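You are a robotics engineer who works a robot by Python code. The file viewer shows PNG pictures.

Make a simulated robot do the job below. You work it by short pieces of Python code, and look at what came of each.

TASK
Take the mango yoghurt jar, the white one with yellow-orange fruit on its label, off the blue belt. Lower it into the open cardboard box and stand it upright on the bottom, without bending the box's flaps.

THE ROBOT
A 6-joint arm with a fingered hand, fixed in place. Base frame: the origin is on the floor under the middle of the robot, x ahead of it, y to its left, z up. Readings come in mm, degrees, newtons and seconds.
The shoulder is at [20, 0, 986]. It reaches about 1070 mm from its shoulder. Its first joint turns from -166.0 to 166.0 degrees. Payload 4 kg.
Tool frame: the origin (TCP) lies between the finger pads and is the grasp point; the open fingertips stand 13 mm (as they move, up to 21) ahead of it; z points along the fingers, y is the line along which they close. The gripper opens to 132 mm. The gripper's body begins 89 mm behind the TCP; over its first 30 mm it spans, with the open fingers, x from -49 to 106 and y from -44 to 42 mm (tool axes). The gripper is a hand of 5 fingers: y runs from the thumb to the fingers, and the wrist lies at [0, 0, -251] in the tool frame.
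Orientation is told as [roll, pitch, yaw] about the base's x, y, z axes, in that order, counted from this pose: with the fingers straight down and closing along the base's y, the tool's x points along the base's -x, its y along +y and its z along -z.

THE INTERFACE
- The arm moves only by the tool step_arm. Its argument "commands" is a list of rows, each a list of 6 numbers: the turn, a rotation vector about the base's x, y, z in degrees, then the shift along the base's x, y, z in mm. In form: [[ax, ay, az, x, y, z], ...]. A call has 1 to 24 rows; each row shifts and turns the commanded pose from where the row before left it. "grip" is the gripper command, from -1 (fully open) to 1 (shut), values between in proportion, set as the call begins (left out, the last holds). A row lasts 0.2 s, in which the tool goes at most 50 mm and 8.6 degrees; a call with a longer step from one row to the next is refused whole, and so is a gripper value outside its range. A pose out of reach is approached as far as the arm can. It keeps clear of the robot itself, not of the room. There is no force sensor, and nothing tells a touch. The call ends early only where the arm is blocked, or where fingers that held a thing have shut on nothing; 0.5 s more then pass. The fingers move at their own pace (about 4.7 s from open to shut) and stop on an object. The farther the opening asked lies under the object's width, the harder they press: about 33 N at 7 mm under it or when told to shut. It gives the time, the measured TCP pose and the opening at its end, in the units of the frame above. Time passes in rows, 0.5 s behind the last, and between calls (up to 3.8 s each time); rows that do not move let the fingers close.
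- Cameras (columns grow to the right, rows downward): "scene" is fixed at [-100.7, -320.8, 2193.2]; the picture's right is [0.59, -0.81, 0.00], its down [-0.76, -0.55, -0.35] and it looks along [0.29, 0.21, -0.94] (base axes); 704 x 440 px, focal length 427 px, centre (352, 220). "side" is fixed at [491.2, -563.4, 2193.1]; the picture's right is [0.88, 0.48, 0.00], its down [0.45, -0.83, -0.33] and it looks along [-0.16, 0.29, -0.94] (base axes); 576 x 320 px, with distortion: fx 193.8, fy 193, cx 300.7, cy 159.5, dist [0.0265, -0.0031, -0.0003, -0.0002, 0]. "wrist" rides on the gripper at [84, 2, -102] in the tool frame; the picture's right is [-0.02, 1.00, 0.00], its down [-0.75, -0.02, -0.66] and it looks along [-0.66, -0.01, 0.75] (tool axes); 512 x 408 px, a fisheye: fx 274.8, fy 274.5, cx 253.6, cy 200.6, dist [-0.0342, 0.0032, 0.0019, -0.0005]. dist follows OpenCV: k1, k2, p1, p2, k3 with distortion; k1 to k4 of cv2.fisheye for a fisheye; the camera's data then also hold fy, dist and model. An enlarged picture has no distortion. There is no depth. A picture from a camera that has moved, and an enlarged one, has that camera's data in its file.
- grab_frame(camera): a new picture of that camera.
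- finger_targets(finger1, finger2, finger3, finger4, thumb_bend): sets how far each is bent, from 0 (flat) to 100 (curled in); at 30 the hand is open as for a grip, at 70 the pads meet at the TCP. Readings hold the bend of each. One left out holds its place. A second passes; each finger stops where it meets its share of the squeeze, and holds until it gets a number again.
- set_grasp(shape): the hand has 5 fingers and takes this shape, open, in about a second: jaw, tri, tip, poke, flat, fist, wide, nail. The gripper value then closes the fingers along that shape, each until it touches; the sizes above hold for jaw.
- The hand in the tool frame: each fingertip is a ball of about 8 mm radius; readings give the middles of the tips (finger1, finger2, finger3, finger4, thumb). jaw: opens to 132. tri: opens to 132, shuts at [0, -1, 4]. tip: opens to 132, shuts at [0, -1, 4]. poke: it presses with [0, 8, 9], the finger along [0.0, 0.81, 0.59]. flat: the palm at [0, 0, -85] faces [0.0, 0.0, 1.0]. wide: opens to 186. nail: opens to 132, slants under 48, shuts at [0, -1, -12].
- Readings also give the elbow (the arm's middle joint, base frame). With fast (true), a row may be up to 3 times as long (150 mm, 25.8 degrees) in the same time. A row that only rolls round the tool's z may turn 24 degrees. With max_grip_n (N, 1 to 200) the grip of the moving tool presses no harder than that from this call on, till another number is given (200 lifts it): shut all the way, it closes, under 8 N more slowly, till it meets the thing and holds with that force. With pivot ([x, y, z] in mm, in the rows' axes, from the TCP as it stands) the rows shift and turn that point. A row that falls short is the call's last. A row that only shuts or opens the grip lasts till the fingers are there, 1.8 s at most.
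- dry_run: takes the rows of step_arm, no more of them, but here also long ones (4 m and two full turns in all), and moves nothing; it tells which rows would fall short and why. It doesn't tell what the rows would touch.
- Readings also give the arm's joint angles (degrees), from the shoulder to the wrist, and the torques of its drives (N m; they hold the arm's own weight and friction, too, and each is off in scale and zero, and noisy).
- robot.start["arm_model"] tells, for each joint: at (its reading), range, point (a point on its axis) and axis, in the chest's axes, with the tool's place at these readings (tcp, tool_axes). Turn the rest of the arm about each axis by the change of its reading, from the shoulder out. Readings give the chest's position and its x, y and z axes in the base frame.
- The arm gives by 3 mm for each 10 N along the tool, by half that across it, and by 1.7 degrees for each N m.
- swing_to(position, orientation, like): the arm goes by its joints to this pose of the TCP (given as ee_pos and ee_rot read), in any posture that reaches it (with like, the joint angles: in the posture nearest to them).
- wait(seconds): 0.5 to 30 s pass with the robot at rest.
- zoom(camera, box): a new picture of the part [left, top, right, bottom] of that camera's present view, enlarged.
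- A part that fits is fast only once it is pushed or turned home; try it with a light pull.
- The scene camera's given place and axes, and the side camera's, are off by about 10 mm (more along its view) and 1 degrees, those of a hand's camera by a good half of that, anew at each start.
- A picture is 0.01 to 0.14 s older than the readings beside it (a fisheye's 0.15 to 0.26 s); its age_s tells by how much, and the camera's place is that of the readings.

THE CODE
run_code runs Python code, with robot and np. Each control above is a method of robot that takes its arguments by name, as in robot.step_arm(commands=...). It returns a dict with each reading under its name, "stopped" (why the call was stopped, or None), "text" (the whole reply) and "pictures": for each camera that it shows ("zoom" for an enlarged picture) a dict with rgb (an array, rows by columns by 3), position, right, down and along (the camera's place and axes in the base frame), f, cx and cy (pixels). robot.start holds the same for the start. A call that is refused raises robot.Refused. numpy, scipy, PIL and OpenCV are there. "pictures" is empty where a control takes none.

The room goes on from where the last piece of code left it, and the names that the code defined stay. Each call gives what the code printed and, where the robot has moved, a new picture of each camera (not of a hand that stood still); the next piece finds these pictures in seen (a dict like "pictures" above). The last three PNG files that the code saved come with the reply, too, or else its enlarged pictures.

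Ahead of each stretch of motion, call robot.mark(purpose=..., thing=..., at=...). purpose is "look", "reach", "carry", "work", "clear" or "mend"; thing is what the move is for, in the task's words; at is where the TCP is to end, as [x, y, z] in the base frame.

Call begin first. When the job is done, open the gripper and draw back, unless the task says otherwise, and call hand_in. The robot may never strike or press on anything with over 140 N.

Request:
begin()

```text
The code runs in /workdir/runs/start0.
time: 0.0
ee_pos: [503.1, -214.0, 1194.4]
ee_rot: [0.0, 0.0, 0.0]
gripper_width: 132.0
shape: jaw
bend: [30.0, 30.0, 30.0, 30.0, 30.0]
fingertips: [[35.2, 74.2, 5.2], [12.3, 73.6, 4.8], [-12.0, 73.6, 5.6], [-36.1, 74.3, 5.1], [-0.6, -76.4, 3.4]]
joint angles: [24.3, 16.9, 0.0, 73.7, -1.9, 89.4, -112.4]
joint torques: [-3.97, -20.9, -2.22, -11.85, -0.27, -0.05, 0.32]
elbow: [176.7, -68.8, 1409.5]
chest position: [-1.4, 1.4, 986.1]
chest axes: [[1.0, -0.0002, 0.0], [0.0002, 1.0, 0.0], [0.0, 0.0, 1.0]]
at 0 s; pictures: scene, wrist, side
```

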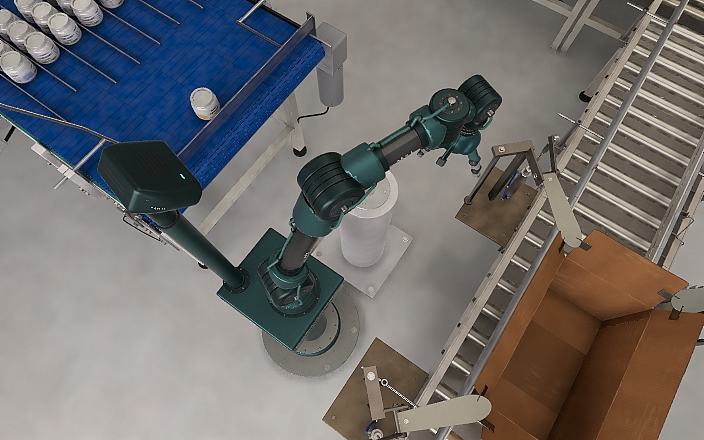

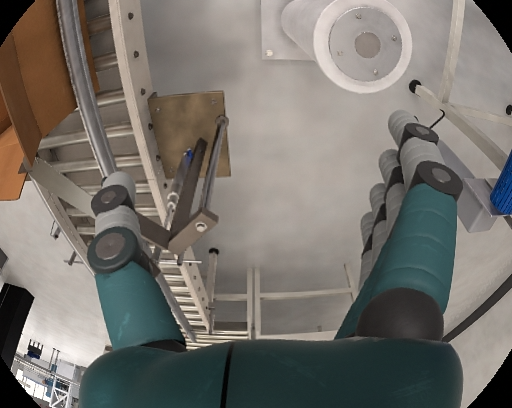

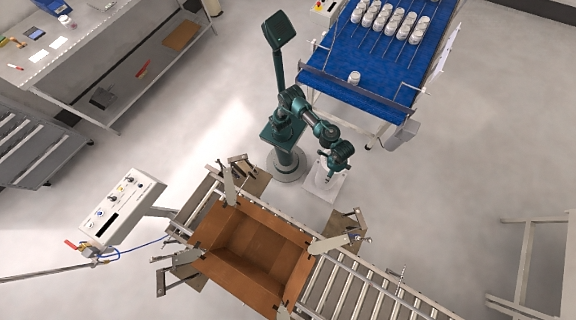

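```python
from PIL import Image
import json
for k,v in robot.start.items():
    if k!='pictures': print(k, v)
for k,v in robot.start['pictures'].items():
    print(k,{a:(b if a!='rgb' else b.shape) for a,b in v.items()})
def zoom(cam,box,name):
    r=robot.zoom(camera=cam,box=box)
    p=r['pictures']['zoom']
    Image.fromarray(p['rgb']).save(name+'.png')
    print(name,{a:(b if a!='rgb' else b.shape) for a,b in p.items()})
    return p
z1=zoom('scene',[165,65,245,145],'z1')
z2=zoom('side',[325,50,385,110],'z2')
z3=zoom('scene',[0,0,160,100],'z3')
```

```text
stopped None
text time: 0.0
ee_pos: [503.1, -214.0, 1194.4]
ee_rot: [0.0, 0.0, 0.0]
gripper_width: 132.0
shape: jaw
bend: [30.0, 30.0, 30.0, 30.0, 30.0]
fingertips: [[35.2, 74.2, 5.2], [12.3, 73.6, 4.8], [-12.0, 73.6, 5.6], [-36.1, 74.3, 5.1], [-0.6, -76.4, 3.4]]
joint angles: [24.3, 16.9, 0.0, 73.7, -1.9, 89.4, -112.4]
joint torques: [-3.97, -20.9, -2.22, -11.85, -0.27, -0.05, 0.32]
elbow: [176.7, -68.8, 1409.5]
chest position: [-1.4, 1.4, 986.1]
chest axes: [[1.0, -0.0002, 0.0], [0.0002, 1.0, 0.0], [0.0, 0.0, 1.0]]
time 0.0
ee_pos [503.1, -214.0, 1194.4]
ee_rot [0.0, 0.0, 0.0]
gripper_width 132.0
shape jaw
bend [30.0, 30.0, 30.0, 30.0, 30.0]
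fingertips [[35.2, 74.2, 5.2], [12.3, 73.6, 4.8], [-12.0, 73.6, 5.6], [-36.1, 74.3, 5.1], [-0.6, -76.4, 3.4]]
joint angles [24.3, 16.9, 0.0, 73.7, -1.9, 89.4, -112.4]
joint torques [-3.97, -20.9, -2.22, -11.85, -0.27, -0.05, 0.32]
elbow [176.7, -68.8, 1409.5]
chest position [-1.4, 1.4, 986.1]
chest axes [[1.0, -0.0002, 0.0], [0.0002, 1.0, 0.0], [0.0, 0.0, 1.0]]
arm_model {'at': [24.26, 16.91, 0.0, 73.65, -1.88, 89.43, -112.38], 'range': [[-164.0, 164.0], [-84.0, 118.0], [0.0, 0.0], [2.0, 147.0], [-84.0, 84.0], [-115.0, 115.0], [-172.0, 172.0]], 'point': [[20.0, 0.0, -176.1], [20.0, 0.0, 0.0], [56.2, -16.3, 130.5], [175.8, -70.2, 423.3], [425.2, -182.7, 461.0], [503.0, -214.7, 460.1], [503.0, -214.6, 390.1]], 'axis': [[0.0, 0.0, -1.0], [0.4109, 0.9117, 0.0], [0.0, 0.0, 0.0], [0.4109, 0.9117, 0.0], [-0.009, 0.0041, -1.0], [0.3807, 0.9247, 0.0003], [0.0002, 0.0003, -1.0]], 'slides': [False, False, False, False, False, False, False], 'tcp': [503.0, -214.6, 208.8], 'tool_axes': [[-1.0, 0.0001, -0.0002], [0.0001, 1.0, 0.0003], [0.0002, 0.0003, -1.0]]}
scene {'position': array([-100.7, -320.8, 2193.2]), 'right': array([ 0.586 , -0.8103,  0.    ]), 'down': array([-0.7581, -0.5482, -0.3532]), 'along': array([ 0.2862,  0.207 , -0.9355]), 'f': 427.0, 'cx': 352.0, 'cy': 220.0, 'age_s': 0.103, 'rgb': (440, 704, 3)}
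wrist {'position': array([ 420. , -212.1, 1296.6]), 'right': array([2.060e-02, 9.998e-01, 6.000e-04]), 'down': array([ 0.7518, -0.0158,  0.6592]), 'along': array([ 0.6591, -0.0131, -0.752 ]), 'f': 274.8, 'cx': 253.6, 'cy': 200.6, 'fy': 274.5, 'dist': array([-0.0342,  0.0032,  0.0019, -0.0005]), 'model': 'fisheye', 'age_s': 0.173, 'rgb': (408, 512, 3)}
side {'position': array([ 491.2, -563.4, 2193.1]), 'right': array([0.8792, 0.4764, 0.    ]), 'down': array([ 0.4496, -0.8297, -0.331 ]), 'along': array([-0.1577,  0.291 , -0.9436]), 'f': 193.8, 'cx': 300.7, 'cy': 159.5, 'fy': 193.0, 'dist': array([ 0.0265, -0.0031, -0.0003, -0.0002,  0.    ]), 'model': 'radial', 'age_s': 0.122, 'rgb': (320, 576, 3)}
z1 {'position': array([-100.7, -320.8, 2193.2]), 'right': array([ 0.586 , -0.8103,  0.    ]), 'down': array([-0.7581, -0.5482, -0.3532]), 'along': array([ 0.2862,  0.207 , -0.9355]), 'f': 2348.3, 'cx': 1160.5, 'cy': 852.5, 'age_s': 0.103, 'rgb': (440, 704, 3)}
z2 {'position': array([ 491.2, -563.4, 2193.1]), 'right': array([0.8792, 0.4764, 0.    ]), 'down': array([ 0.4496, -0.8297, -0.331 ]), 'along': array([-0.1577,  0.291 , -0.9436]), 'f': 1040.4, 'cx': -1.8, 'cy': 584.9, 'age_s': 0.122, 'rgb': (320, 576, 3)}
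z3 {'position': array([-100.7, -320.8, 2193.2]), 'right': array([ 0.586 , -0.8103,  0.    ]), 'down': array([-0.7581, -0.5482, -0.3532]), 'along': array([ 0.2862,  0.207 , -0.9355]), 'f': 1878.6, 'cx': 1548.8, 'cy': 968.0, 'age_s': 0.103, 'rgb': (440, 704, 3)}
at 0 s; pictures: z1.png, z2.png, z3.png
```

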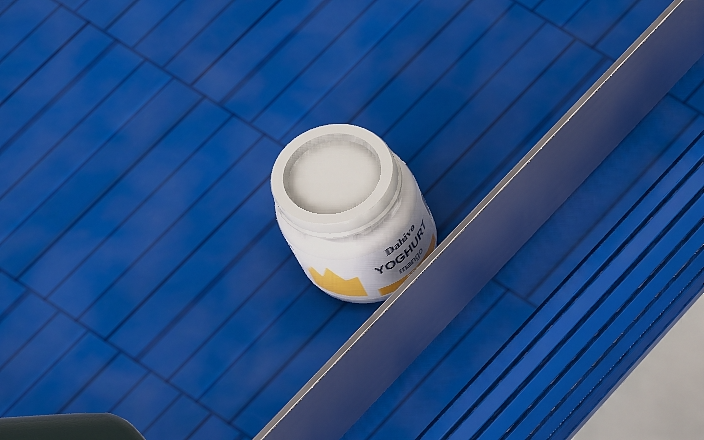

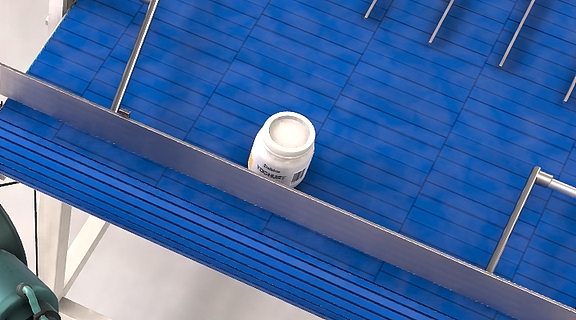

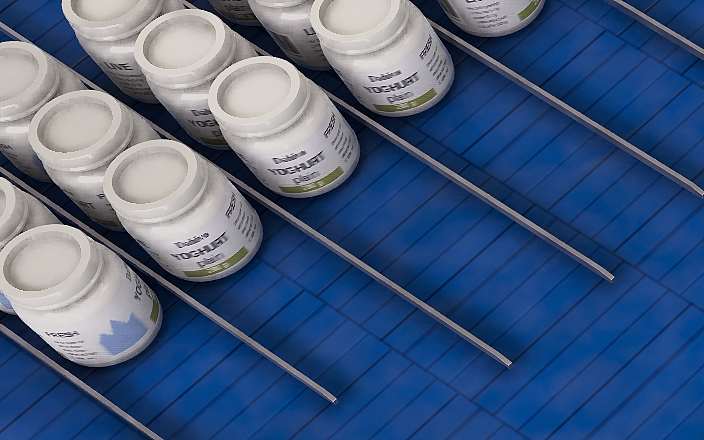

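```python
import cv2
def ray(p,u,v):
    if p.get('model')=='fisheye':
        K=np.array([[p['f'],0,p['cx']],[0,p['fy'],p['cy']],[0,0,1.]])
        x,y=cv2.fisheye.undistortPoints(np.array([[[u,v]]],float),K,np.array(p['dist']))[0,0]
    elif p.get('model')=='radial':
        K=np.array([[p['f'],0,p['cx']],[0,p['fy'],p['cy']],[0,0,1.]])
        x,y=cv2.undistortPoints(np.array([[[u,v]]],float),K,np.array(p['dist']))[0,0]
    else:
        x=(u-p['cx'])/p['f'];y=(v-p['cy'])/p.get('fy',p['f'])
    d=p['right']*x+p['down']*y+p['along']
    return np.array(p['position'],float),d/np.linalg.norm(d)
def tri(*rs):
    A=np.zeros((3,3));b=np.zeros(3)
    for o,d in rs:
        M=np.eye(3)-np.outer(d,d);A+=M;b+=M@o
    X=np.linalg.solve(A,b)
    return X.round(1),[round(float(np.linalg.norm(np.cross(X-o,d))),1) for o,d in rs]
def atz(p,u,v,z):
    o,d=ray(p,u,v);return (o+d*(z-o[2])/d[2]).round(1)
def proj(p,X):
    X=np.array(X,float)-p['position'];c=np.array([X@p['right'],X@p['down'],X@p['along']])
    K=np.array([[p['f'],0,p['cx']],[0,p.get('fy',p['f']),p['cy']],[0,0,1.]])
    if p.get('model')=='fisheye':
        return cv2.fisheye.projectPoints(c.reshape(1,1,3),np.zeros(3),np.zeros(3),K,np.array(p['dist']))[0].ravel()
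    return cv2.projectPoints(c.reshape(1,1,3),np.zeros(3),np.zeros(3),K,np.array(p.get('dist',np.zeros(5))))[0].ravel()
print(tri(ray(z1,332,173),ray(z2,289,132)))
b1=zoom('scene',[440,200,704,440],'b1')
b2=zoom('side',[170,180,340,320],'b2')
b3=zoom('side',[250,0,480,180],'b3')
for n in ['b1','b2','b3']:
    im=Image.open(n+'.png');im.resize((im.width*2,im.height*2),Image.LANCZOS).save(n+'.png')
```

```text
(array([329.6, 617.3, 992.1]), [0.8, 0.8])
b1 {'position': array([-100.7, -320.8, 2193.2]), 'right': array([ 0.586 , -0.8103,  0.    ]), 'down': array([-0.7581, -0.5482, -0.3532]), 'along': array([ 0.2862,  0.207 , -0.9355]), 'f': 782.8, 'cx': 58.7, 'cy': 36.7, 'age_s': 0.103, 'rgb': (440, 704, 3)}
b2 {'position': array([ 491.2, -563.4, 2193.1]), 'right': array([0.8792, 0.4764, 0.    ]), 'down': array([ 0.4496, -0.8297, -0.331 ]), 'along': array([-0.1577,  0.291 , -0.9436]), 'f': 448.7, 'cx': 392.0, 'cy': -47.2, 'age_s': 0.122, 'rgb': (320, 576, 3)}
b3 {'position': array([ 491.2, -563.4, 2193.1]), 'right': array([0.8792, 0.4764, 0.    ]), 'down': array([ 0.4496, -0.8297, -0.331 ]), 'along': array([-0.1577,  0.291 , -0.9436]), 'f': 348.8, 'cx': 175.0, 'cy': 283.0, 'age_s': 0.122, 'rgb': (320, 576, 3)}
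at 0 s; pictures: b1.png, b2.png, b3.png
```

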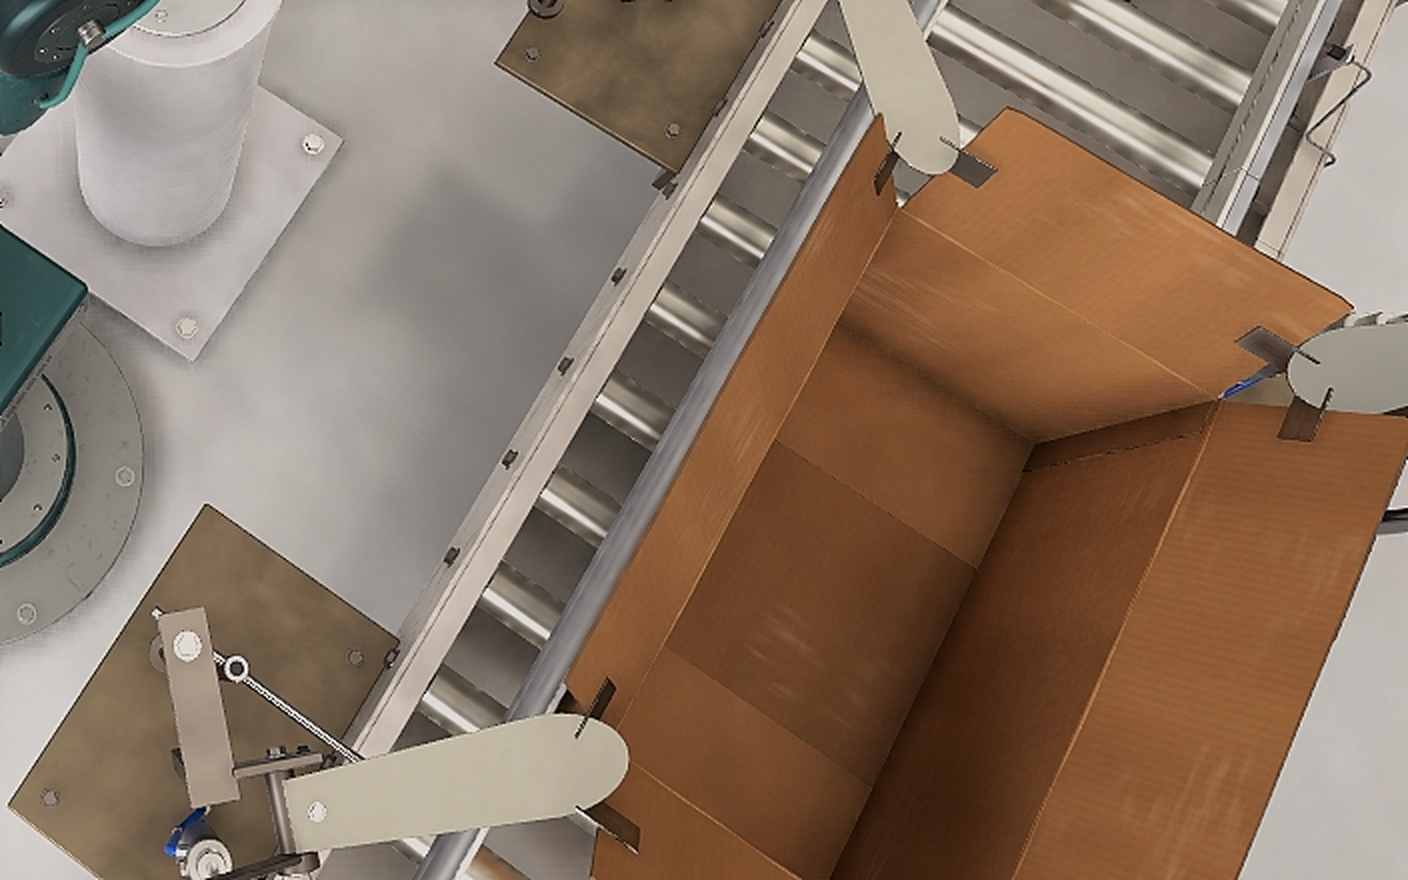

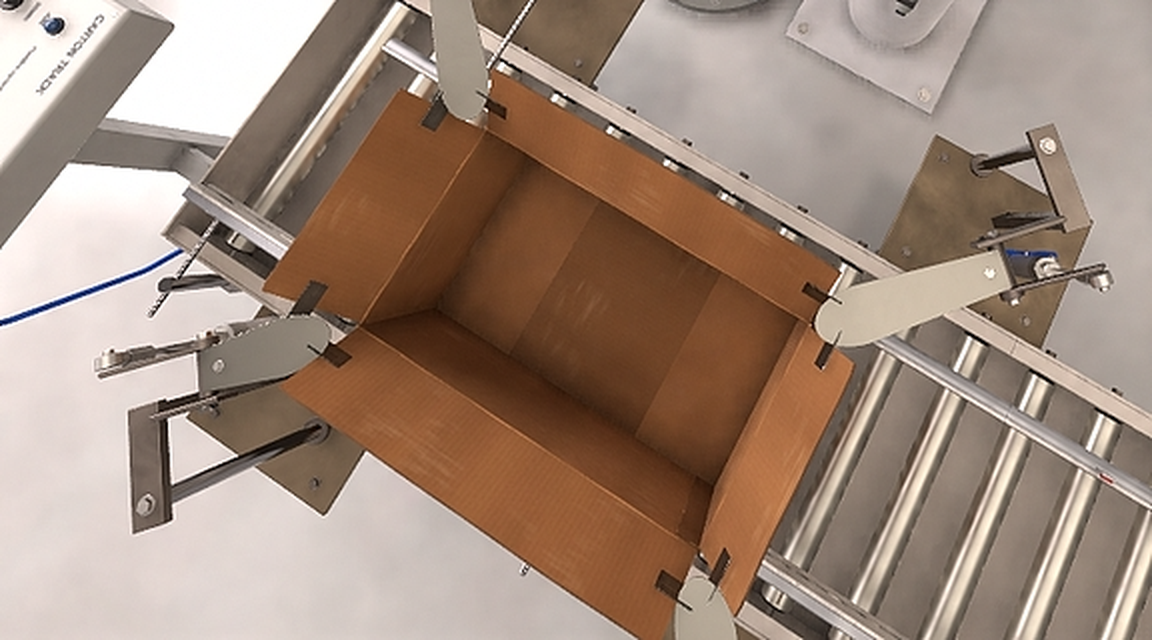

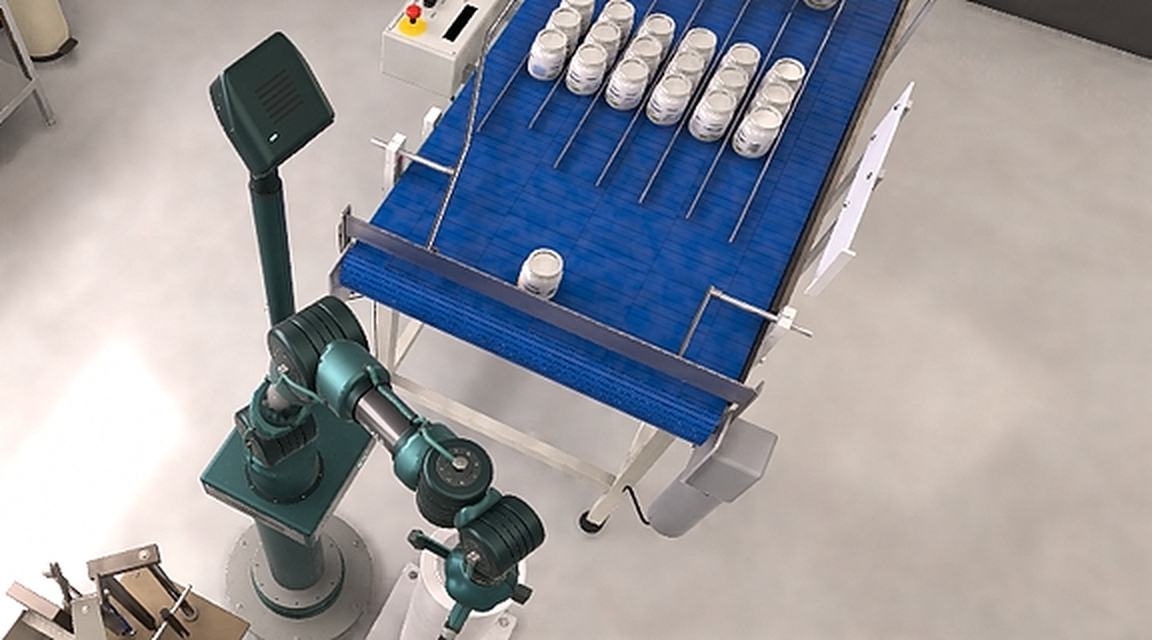

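```python
def T(a,b): return tri(ray(b1,a[0]/2,a[1]/2),ray(b2,b[0]/2,b[1]/2))
pairs={'rim +x near':((898,208),(812,325)),'rim +x far':((1220,400),(698,548)),'bot +x far':((1035,443),(712,485)),
'flapedge1':((977,569),(637,437)),'flapedge2':((872,785),(512,355)),'nearflap +x':((880,114),(838,270)),'nearflap -x':((566,683),(494,70)),
'+xflap near':((1007,107),(853,362)),'floorbolt':((313,144),(924,96)),'floorbolt2':((187,327),(804,28)),'bolt3':((532,54),(944,158)),'bolt4':((673,129),(906,251)),'bolt5':((355,657),(578,63))}
for k,(a,b) in pairs.items(): print(k,T(a,b))
w0=robot.start['pictures']['wrist']
im=Image.fromarray(w0['rgb']);im.resize((1536,1224),Image.LANCZOS).save('w0.png')
c1=zoom('scene',[320,60,580,310],'c1')
c2=zoom('side',[255,110,385,260],'c2')
for n in ['c1','c2']:
    im=Image.open(n+'.png');im.resize((im.width*2,im.height*2),Image.LANCZOS).save(n+'.png')
```

```text
rim +x near (array([ 587.8, -654.8,  893.7]), [5.9, 5.9])
rim +x far (array([ 579.9, -931.8,  920. ]), [7.7, 7.7])
bot +x far (array([ 576.8, -929.8,  656.1]), [9.6, 9.6])
flapedge1 (array([ 444.8, -938.2,  636.3]), [5.7, 5.7])
flapedge2 (array([ 214.8, -935.4,  645. ]), [3.4, 3.4])
nearflap +x (array([ 577.6, -575.9, 1028.2]), [6.6, 6.6])
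nearflap -x (array([  72.6, -580.9, 1023.6]), [0.1, 0.1])
+xflap near (array([ 638.5, -654.5, 1032.8]), [7.8, 7.8])
floorbolt (array([ 659.1, -138.5,  -39.8]), [8.4, 8.4])
floorbolt2 (array([ 320.3, -139.9,  -17.7]), [2.3, 2.3])
bolt3 (array([ 693.6, -329.4,  545.6]), [7.8, 7.8])
bolt4 (array([ 699.4, -500.3,  563.2]), [8.2, 8.2])
bolt5 (array([  39. , -504.1,  577.5]), [1.2, 1.2])
c1 {'position': array([-100.7, -320.8, 2193.2]), 'right': array([ 0.586 , -0.8103,  0.    ]), 'down': array([-0.7581, -0.5482, -0.3532]), 'along': array([ 0.2862,  0.207 , -0.9355]), 'f': 751.4, 'cx': 179.5, 'cy': 281.6, 'age_s': 0.103, 'rgb': (440, 704, 3)}
c2 {'position': array([ 491.2, -563.4, 2193.1]), 'right': array([0.8792, 0.4764, 0.    ]), 'down': array([ 0.4496, -0.8297, -0.331 ]), 'along': array([-0.1577,  0.291 , -0.9436]), 'f': 413.9, 'cx': 247.0, 'cy': 105.8, 'age_s': 0.122, 'rgb': (320, 576, 3)}
at 0 s; pictures: w0.png, c1.png, c2.png
```

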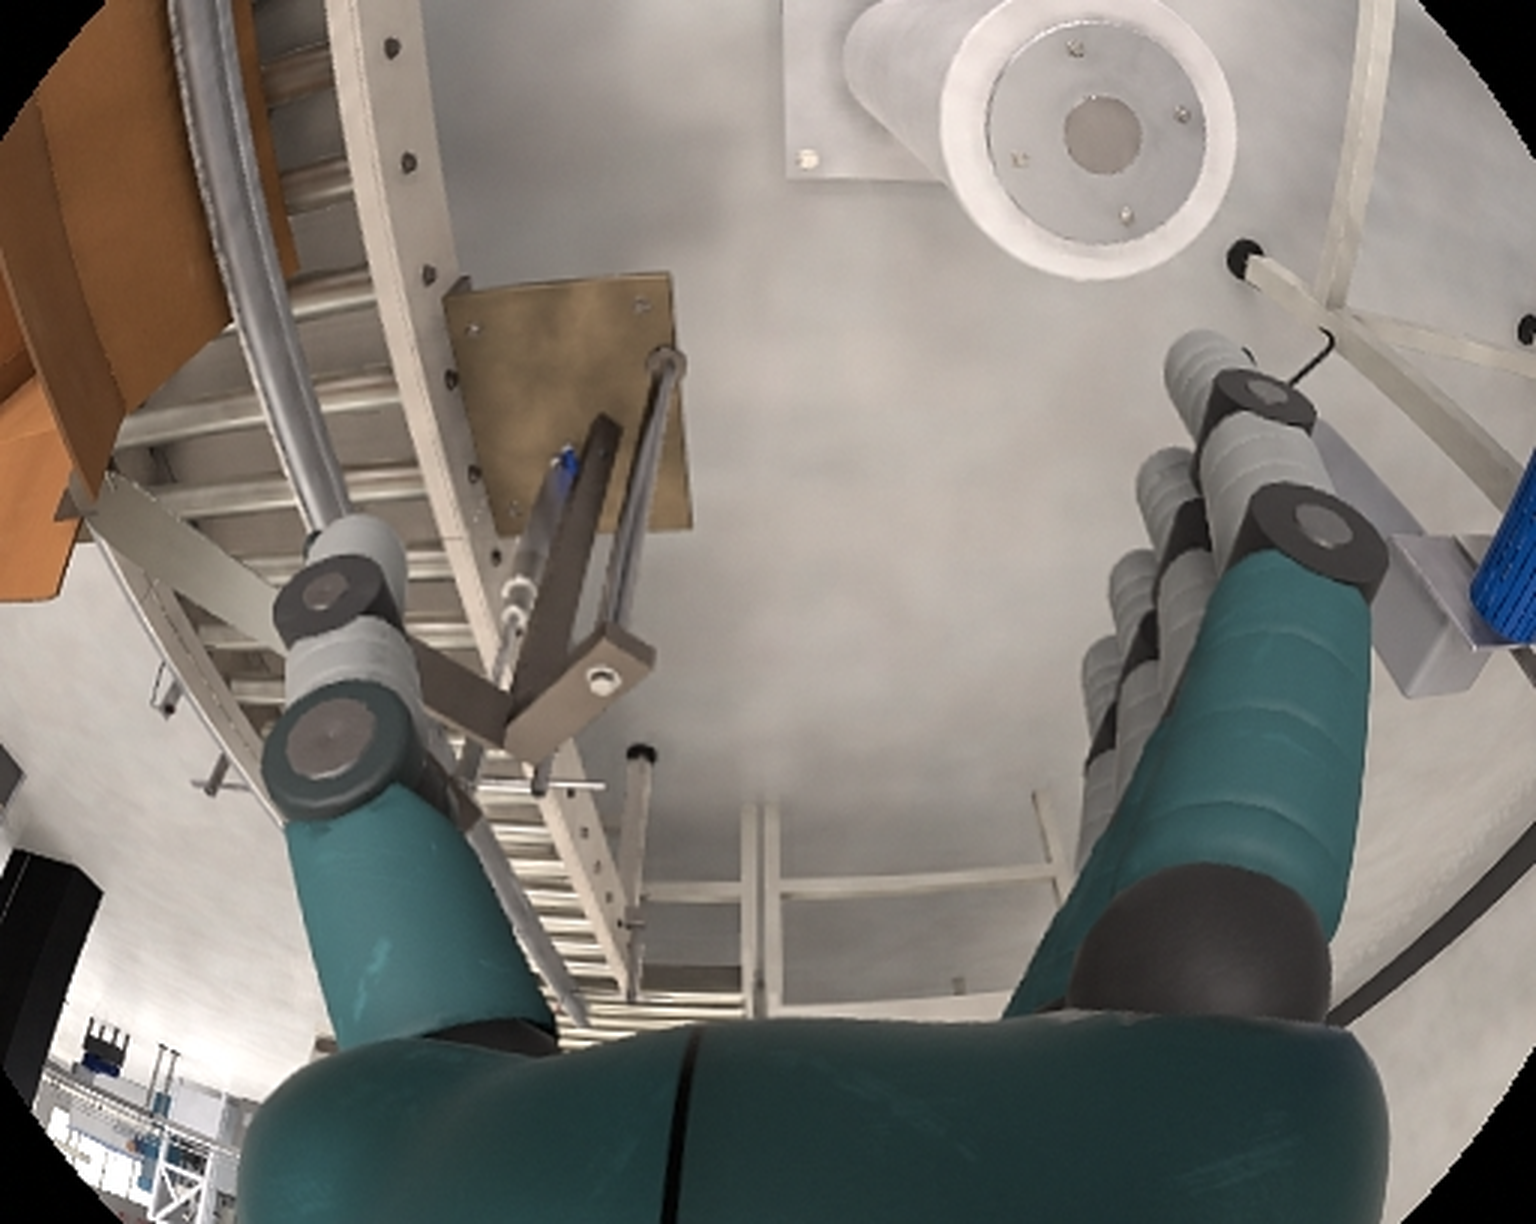

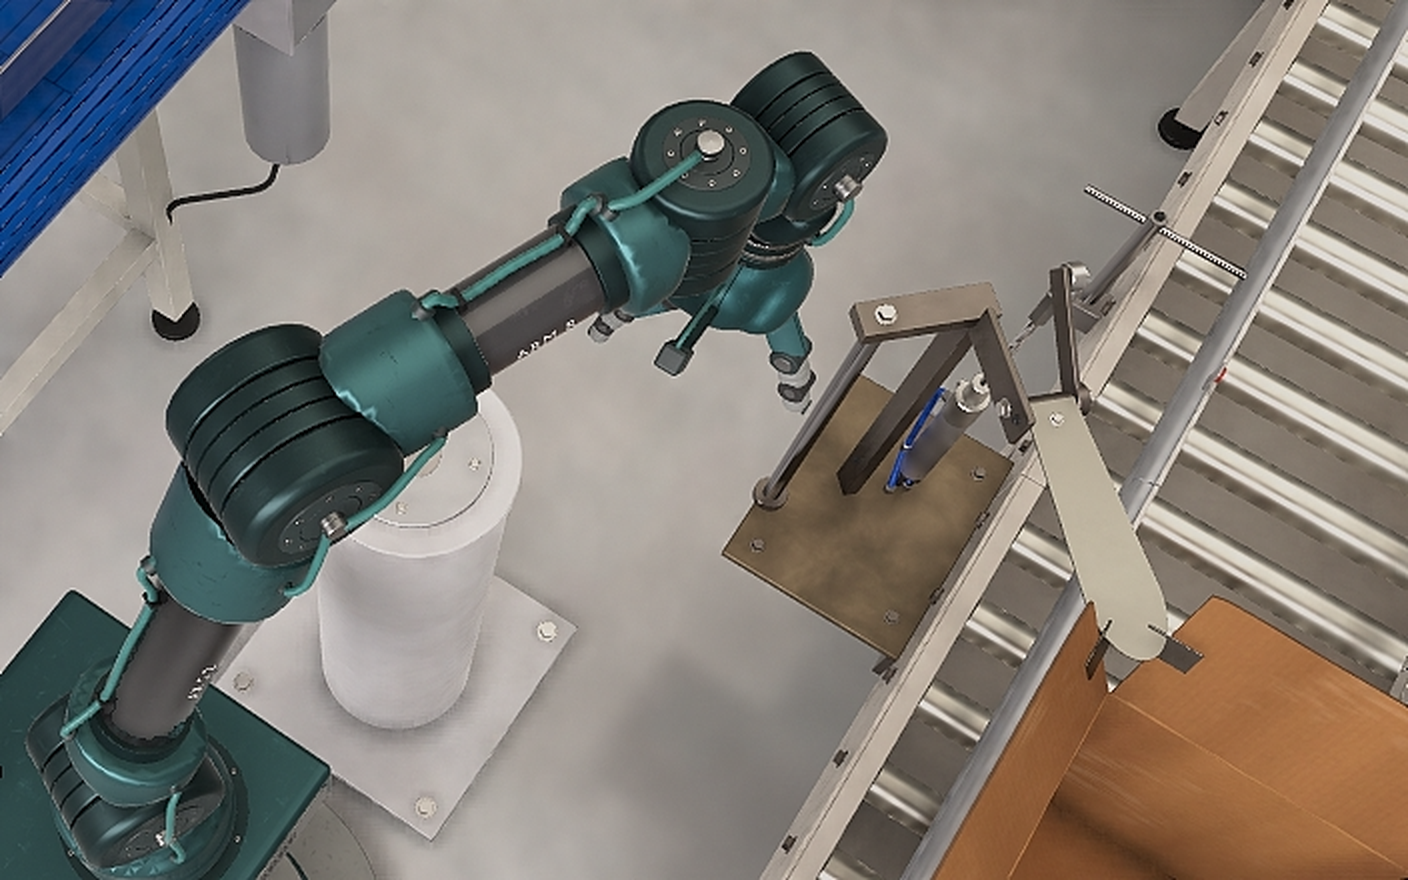

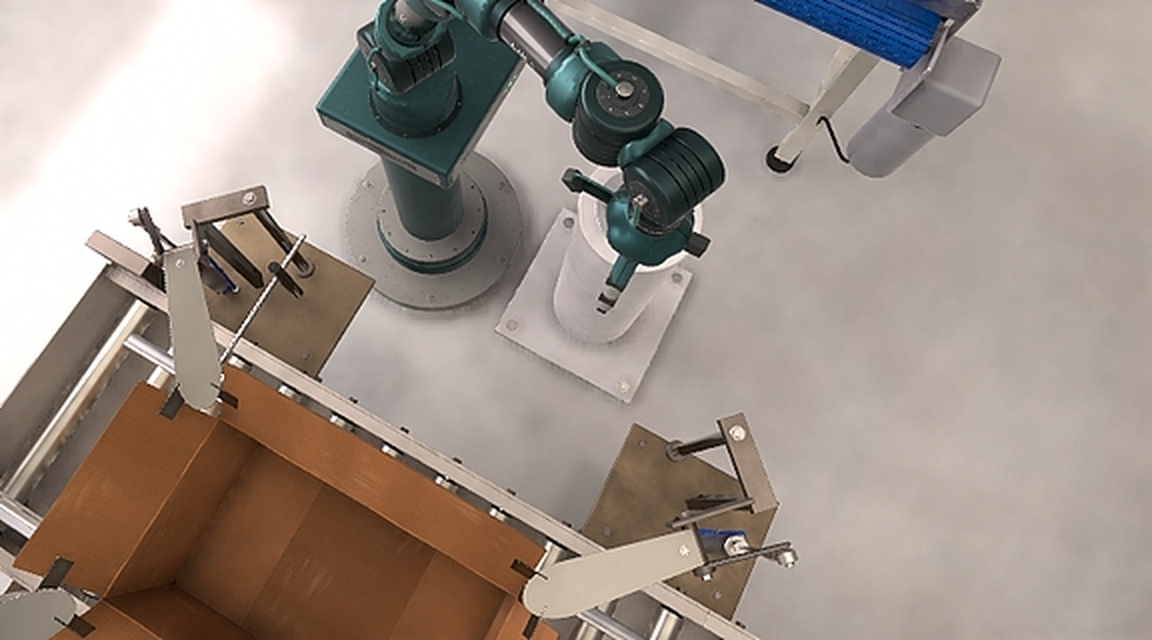

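```python
from PIL import ImageDraw
S0=robot.start['pictures']
def zc(cam,uv,base=None,mag=6):
    W,H={'scene':(704,440),'side':(576,320),'wrist':(512,408)}[cam]
    hw,hh=W/mag/2,H/mag/2
    u=min(max(uv[0],hw),W-hw);v=min(max(uv[1],hh),H-hh)
    return robot.zoom(camera=cam,box=[int(round(u-hw)),int(round(v-hh)),int(round(u+hw)),int(round(v+hh))])['pictures']['zoom']
def tile(p,uv,label,h=50,s=3):
    u,v=int(round(uv[0])),int(round(uv[1]))
    im=Image.fromarray(p['rgb']).crop((u-h,v-h,u+h,v+h)).resize((2*h*s,2*h*s),Image.BICUBIC)
    d=ImageDraw.Draw(im);x=(uv[0]-u+h)*s;y=(uv[1]-v+h)*s
    for a,b in [((x-14,y),(x-4,y)),((x+4,y),(x+14,y)),((x,y-14),(x,y-4)),((x,y+4),(x,y+14))]: d.line([a,b],fill=(255,0,0))
    d.rectangle([0,0,200,12],fill=(0,0,0));d.text((2,0),label,fill=(255,255,0))
    return im
def montage(ts,name,nc=5):
    w=ts[0].width;M=Image.new('RGB',(w*min(nc,len(ts)),w*((len(ts)+nc-1)//nc)))
    for i,t in enumerate(ts): M.paste(t,(w*(i%nc),w*(i//nc)))
    M.save(name)
OBS={}
def addobs(name,cam,src,uv,tag='0',pose=None):
    o,d=ray(src,*uv);X=o+d*1000
    cur=CUR[cam]
    p=zc(cam,proj(cur,X))
    OBS[(name,cam,tag)]=dict(p=p,uv=proj(p,X),pose=pose)
    return (name,cam,tag)
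CUR=S0
h=lambda a,s=2:(a[0]/s,a[1]/s)
L=[('fA','scene',c1,h((547,631))),('fA','side',c2,h((624,386))),('fA','wrist',w0,h((808,159),3)),
('fB','scene',c1,h((426,806))),('fB','side',c2,h((512,325))),
('fC','scene',c1,h((244,681))),('fC','side',c2,h((569,222))),
('b3','scene',c1,h((757,545))),('b3','side',c2,h((642,443))),('b3','wrist',w0,h((642,304),3)),
('b4','scene',c1,h((892,617))),('b4','side',c2,h((607,531))),('b4','wrist',w0,h((474,329),3)),
('top','scene',c1,h((886,314))),('top','side',c2,h((738,433))),('top','wrist',w0,h((602,681),3)),
('pad1','scene',c1,h((1057,418))),('pad1','side',c2,h((685,550))),
('top2','scene',b1,h((188,645))),('top2','side',c2,h((250,198))),
('pad2','scene',b1,h((317,811))),('pad2','side',c2,h((179,263))),
('p1','scene',c1,h((475,464))),('p1','wrist',w0,h((1020,160),3)),
('p2','scene',c1,h((401,508))),('p2','wrist',w0,h((1076,47),3)),
('J4cap','scene',c1,h((710,143))),('J4cap','side',c2,h((624,90))),
('nf+','scene',b1,h((880,114))),('nf+','side',b2,h((838,270))),('nf+','wrist',w0,h((95,500),3)),
('nf-','scene',b1,h((566,683))),('nf-','side',b2,h((494,70))),
('xf','scene',b1,h((1007,107))),('xf','side',b2,h((853,362))),('xf','wrist',w0,h((57,598),3)),
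('botfar','scene',b1,h((1035,443))),('botfar','side',b2,h((712,485))),
('rimfar','scene',b1,h((1220,400))),('rimfar','side',b2,h((698,548)))]
keys=[addobs(*l) for l in L]
def show(keys,name,nc=5): montage([tile(OBS[k]['p'],OBS[k]['uv'],' '.join(k)) for k in keys],name,nc)
show(keys[:20],'m1.png');show(keys[20:],'m2.png')
```

```text
at 0 s; pictures: m1.png, m2.png
```

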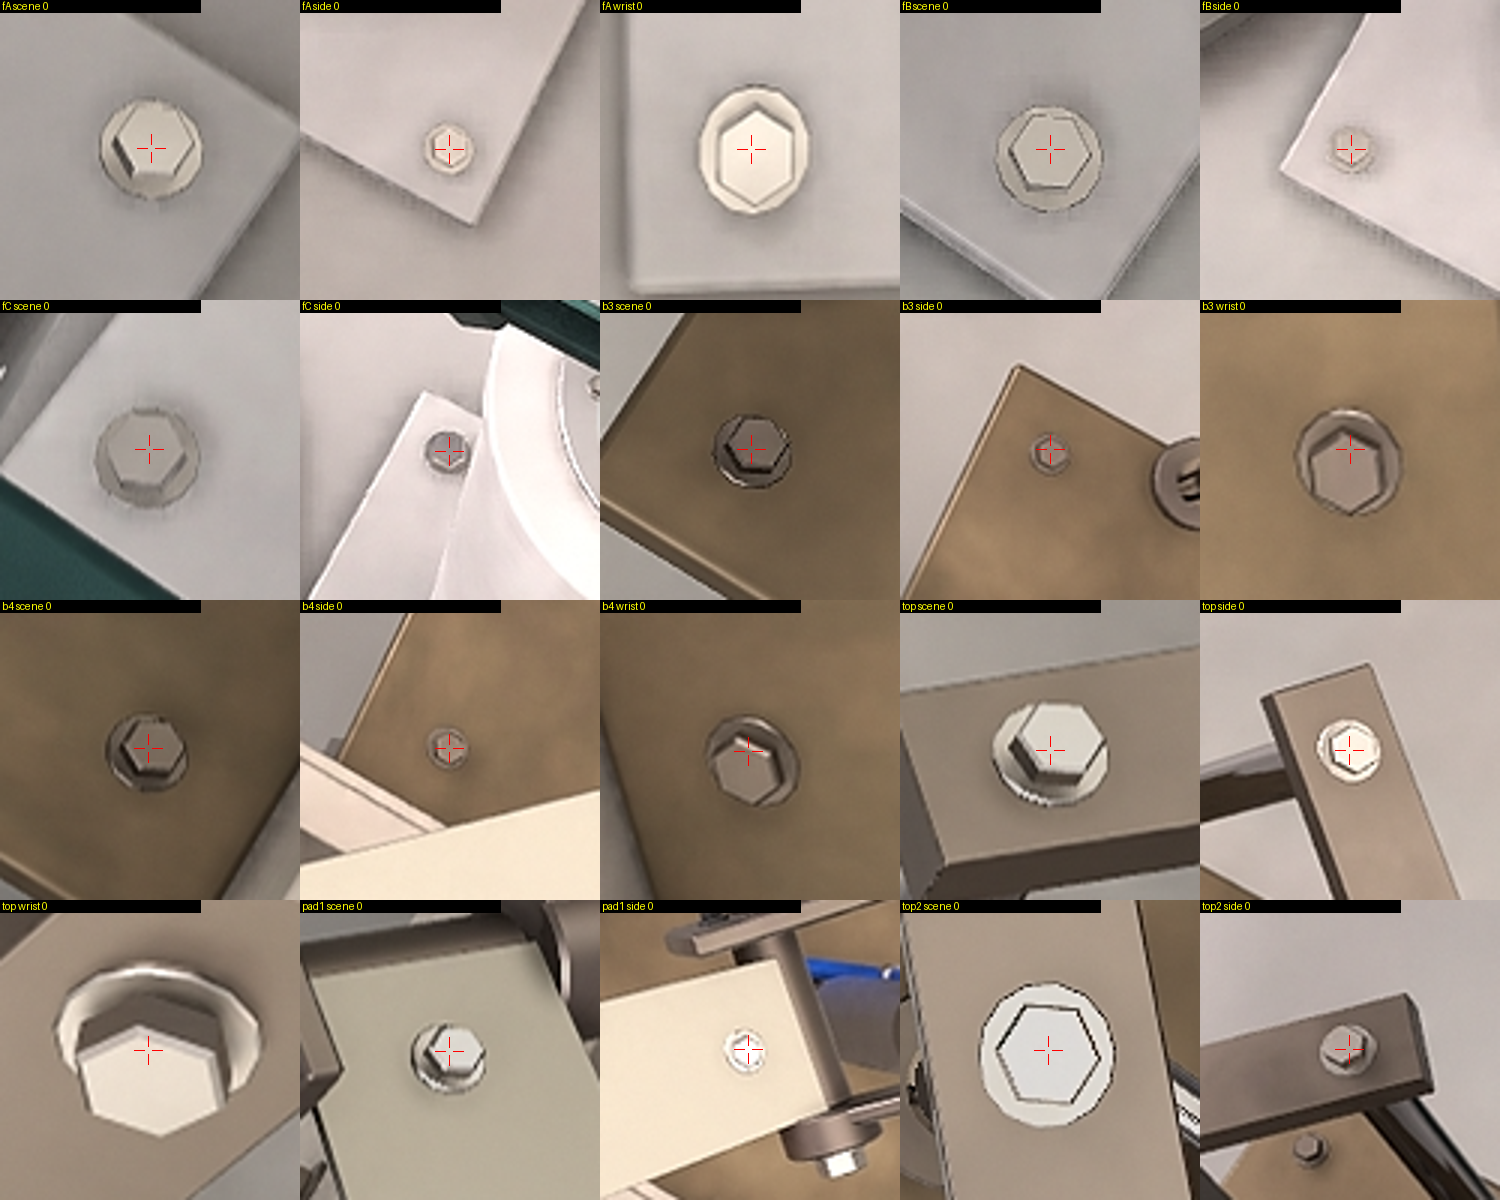

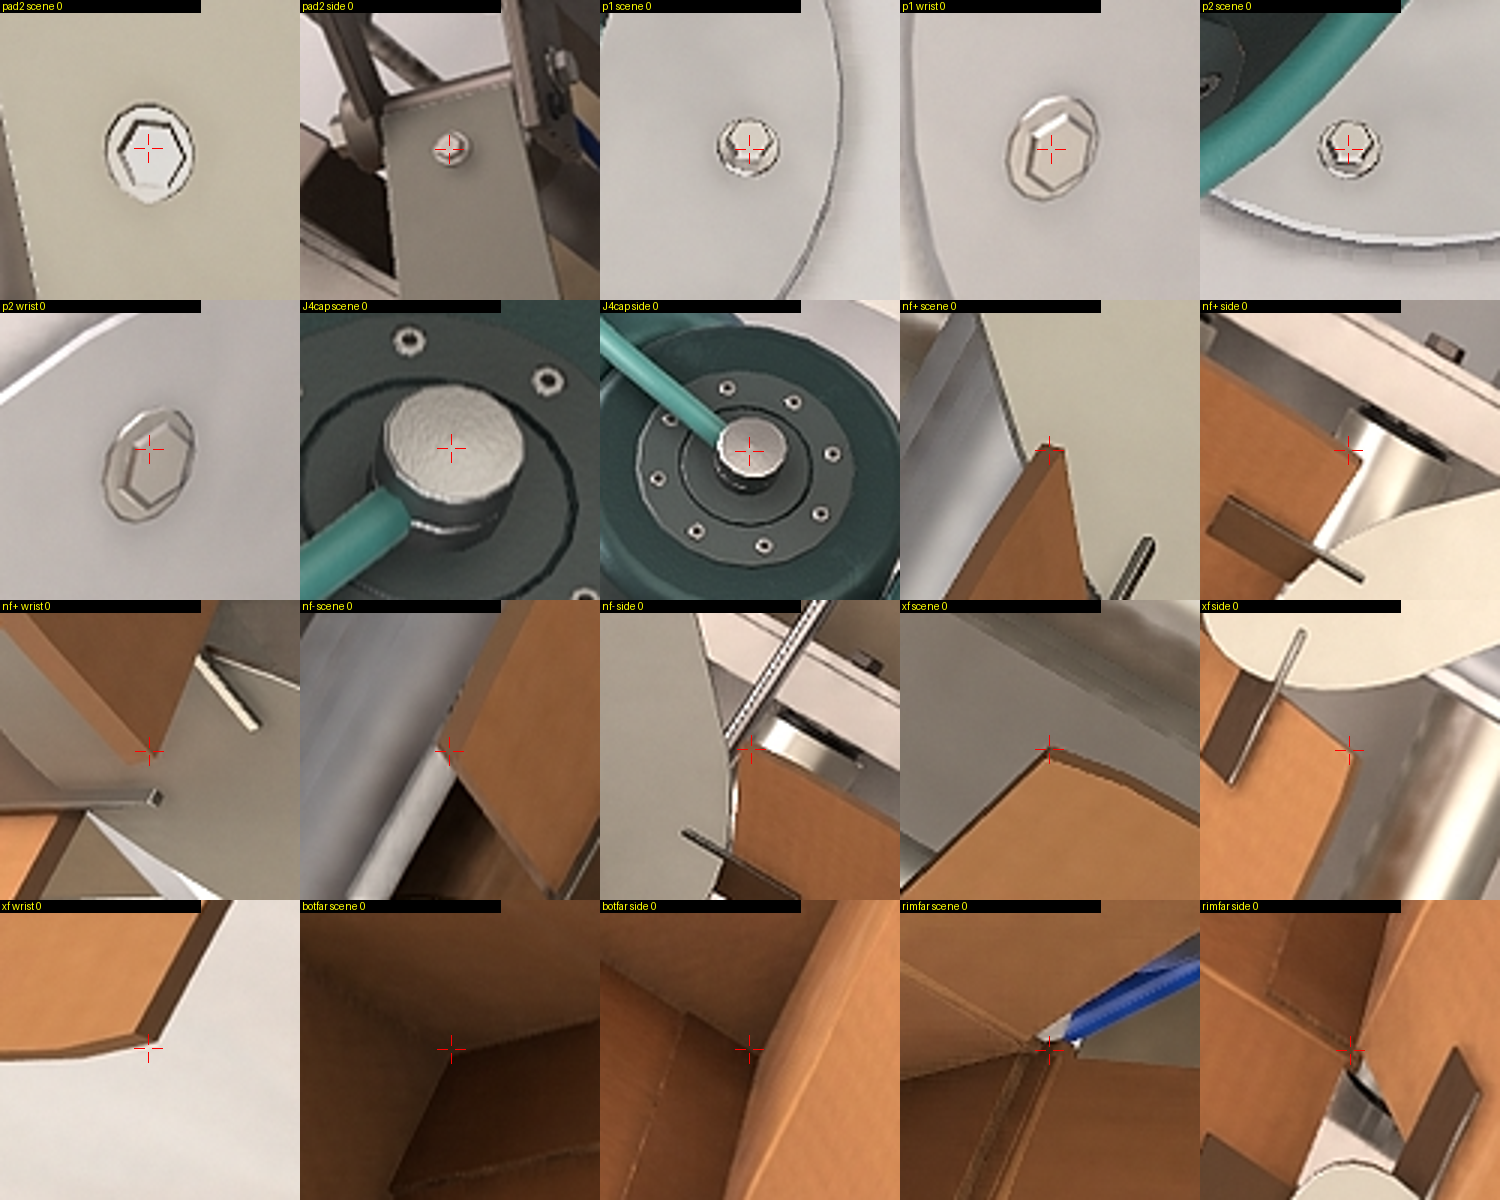

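```python
def fix(keys,pts,nc=5,hh=50,s=3):
    for i,(k,q) in enumerate(zip(keys,pts)):
        if q is None: OBS.pop(k,None);continue
        uv=OBS[k]['uv'];w=2*hh*s
        OBS[k]['uv']=np.array([round(uv[0])-hh+(q[0]-w*(i%nc))/s,round(uv[1])-hh+(q[1]-w*(i//nc))/s])
fix(keys[:20],[(156,143),(451,148),(757,158),(1052,150),(1350,148),(145,448),(448,450),(758,446),(1052,453),(1346,476),(156,746),(450,748),(744,774),(1063,738),(1354,749),(151,1080),(460,1048),(748,1050),(1049,1054),(1343,1044)])
fix(keys[20:],[(153,154),(448,145),(749,139),(1060,155),(1350,141),(158,468),(454,444),(752,446),(1053,447),(1360,462),(141,761),(443,748),(745,742),(1050,753),(1358,760),(146,1037),(455,1057),(757,1055),(1040,1050),(1352,1050)])
from scipy.spatial.transform import Rotation as Rot
from scipy.optimize import least_squares
def cray(o,cp):
    p=o['p'];R=np.stack([p['right'],p['down'],p['along']],1)
    P,d=ray(p,*o['uv'])
    return P+R@cp[3:],R@Rot.from_rotvec(np.radians(cp[:3])).apply(R.T@d)
CAMS=['scene','side','wrist']
CP={c:np.zeros(6) for c in CAMS};PT={}
LOOSE={'botfar':3,'rimfar':4,'nf+':2,'nf-':2,'xf':2}
def cal(p,cam):
    R=np.stack([p['right'],p['down'],p['along']],1);cp=CP[cam]
    R2=R@Rot.from_rotvec(np.radians(cp[:3])).as_matrix()
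    q=dict(p);q.update(position=p['position']+R@cp[3:],right=R2[:,0],down=R2[:,1],along=R2[:,2]);return q
CONS=[lambda P:(P['J4cap'][:2]-np.array([425.7,-182.9]))/2.0,
      lambda P:[(P['fA'][2]-P['fB'][2])/1,(P['fC'][2]-P['fB'][2])/1,(P['b3'][2]-P['b4'][2])/1,(P['top'][2]-P['top2'][2])/1,(P['p1'][2]-P['p2'][2])/1,(P['fA'][2]-32)/12]]
def BA(verbose=True):
    names=sorted({k[0] for k in OBS});names=[n for n in names if sum(k[0]==n for k in OBS)>1]
    X0=[tri(*[cray(o,CP[k[1]]) for k,o in OBS.items() if k[0]==n])[0] for n in names]
    ob=[(k,o) for k,o in OBS.items() if k[0] in names]
    Rs=np.array([np.stack([o['p']['right'],o['p']['down'],o['p']['along']],1) for k,o in ob])
    Ps=np.array([o['p']['position'] for k,o in ob]);dc=np.array([R.T@ray(o['p'],*o['uv'])[1] for R,(k,o) in zip(Rs,ob)])
    ci=np.array([CAMS.index(k[1]) for k,o in ob]);pi=np.array([names.index(k[0]) for k,o in ob])
    sg=np.array([{'scene':.0005,'side':.0008,'wrist':.0015}[k[1]]*LOOSE.get(k[0],1) for k,o in ob])
    def rs(x):
        C=x[:18].reshape(3,6);X=x[18:].reshape(-1,3)
        P=Ps+np.einsum('nij,nj->ni',Rs,C[ci,3:]);d=np.einsum('nij,nj->ni',Rs,Rot.from_rotvec(np.radians(C[ci,:3])).apply(dc))
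        v=X[pi]-P;v/=np.linalg.norm(v,axis=1)[:,None]
        r=[(np.cross(v,d)/sg[:,None]).ravel(),(C/np.array([[.7,.7,.7,7,7,14]]*2+[[.4,.4,.4,4,4,7]])).ravel()]
        PP=dict(zip(names,X));r+= [np.array(c(PP),float) for c in CONS]
        return np.concatenate(r)
    s=least_squares(rs,np.concatenate([np.concatenate([CP[c] for c in CAMS]),np.ravel(X0)]),loss='soft_l1',f_scale=2)
    sd=np.sqrt(np.diag(np.linalg.inv(s.jac.T@s.jac)))
    for i,c in enumerate(CAMS): CP[c]=s.x[6*i:6*i+6];print(c,CP[c].round(2),sd[6*i:6*i+6].round(2))
    e=np.linalg.norm(s.fun[:3*len(ob)].reshape(-1,3),axis=1)
    for i,n in enumerate(names):
        PT[n]=s.x[18+3*i:21+3*i]
        if verbose: print(n,PT[n].round(1),sd[18+3*i:21+3*i].round(1),e[pi==i].round(1))
    print('cons',s.fun[3*len(ob)+18:].round(1))
OBS[('jar','scene','0')]=dict(p=z1,uv=np.array([332.5,173.5]));OBS[('jar','side','0')]=dict(p=z2,uv=np.array([289,132]))
np.set_printoptions(suppress=True,linewidth=150)
BA()
j1=zc('scene',(205,103));j2=zc('side',(354,78))
for n,p,bx,s in [('j1',j1,(250,100,470,330),5),('j2',j2,(233,105,343,215),10)]:
    im=Image.fromarray(p['rgb']).crop(bx);im.resize((im.width*s,im.height*s),Image.BICUBIC).save(n+'.png')
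```

```text
scene [-0.03  0.23  0.6  -1.23 -2.64  4.34] [0.21 0.23 0.32 4.24 4.2  8.77]
side [ 0.32 -0.31 -0.64  7.07  3.34  0.83] [0.25 0.25 0.3  3.82 4.39 8.18]
wrist [ 0.09 -0.01  0.13 -0.61 -0.22 -4.65] [0.24 0.28 0.3  2.49 3.19 4.7 ]
J4cap [ 425.3 -183.  1502.8] [1.8 1.7 5.2] [0.1 0.2]
b3 [ 686.1 -329.1  571.8] [4.7 4.8 7.4] [0.4 0.3 0.2]
b4 [ 697.4 -498.8  571.9] [5.  5.2 7.4] [0.2 0.1 0.2]
botfar [ 584.9 -936.9  626.7] [ 7.2  8.3 14.2] [0.1 0.1]
fA [ 645.1 -142.6   27.5] [ 6.6  6.9 10.8] [0.4 0.7 0.1]
fB [ 316.3 -144.    27.5] [ 6.2  7.1 10.9] [0.3 0.5]
fC [314.4 185.7  27.5] [ 6.5  8.1 10.9] [0.3 0.4]
jar [ 324.1  577.  1038.7] [5.3 7.1 7.4] [0.3 0.4]
nf+ [ 584.6 -576.4 1016.8] [4.  4.4 5.7] [0.3 0.5 0.2]
nf- [  71.5 -579.1 1020. ] [4.7 5.  7.2] [0.1 0.1]
p1 [508.5 -38.3 749.9] [4.3 4.2 9.3] [0.1 0.1]
p2 [422.2  -3.7 749.9] [4.  4.4 9.2] [0. 0.]
pad1 [ 750.6 -485.2  977.7] [4.3 4.1 6. ] [0.1 0.1]
pad2 [ -96.7 -489.7  972.1] [5.5 5.1 6.2] [0. 0.]
rimfar [ 586.5 -937.   897. ] [ 7.1  8.4 13.3] [0.1 0.1]
top [ 751.4 -308.9  987. ] [4.1 3.5 5.3] [0.6 0.6 0.1]
top2 [ -58.7 -352.2  986.7] [5.1 4.4 5.3] [0.3 0.7]
xf [ 644.8 -655.8 1020.4] [4.4 4.8 5.8] [0.3 0.3 0.1]
cons [-0.2 -0.1 -0.1 -0.  -0.1  0.3  0.  -0.4]
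at 0 s; pictures: j1.png, j2.png
```

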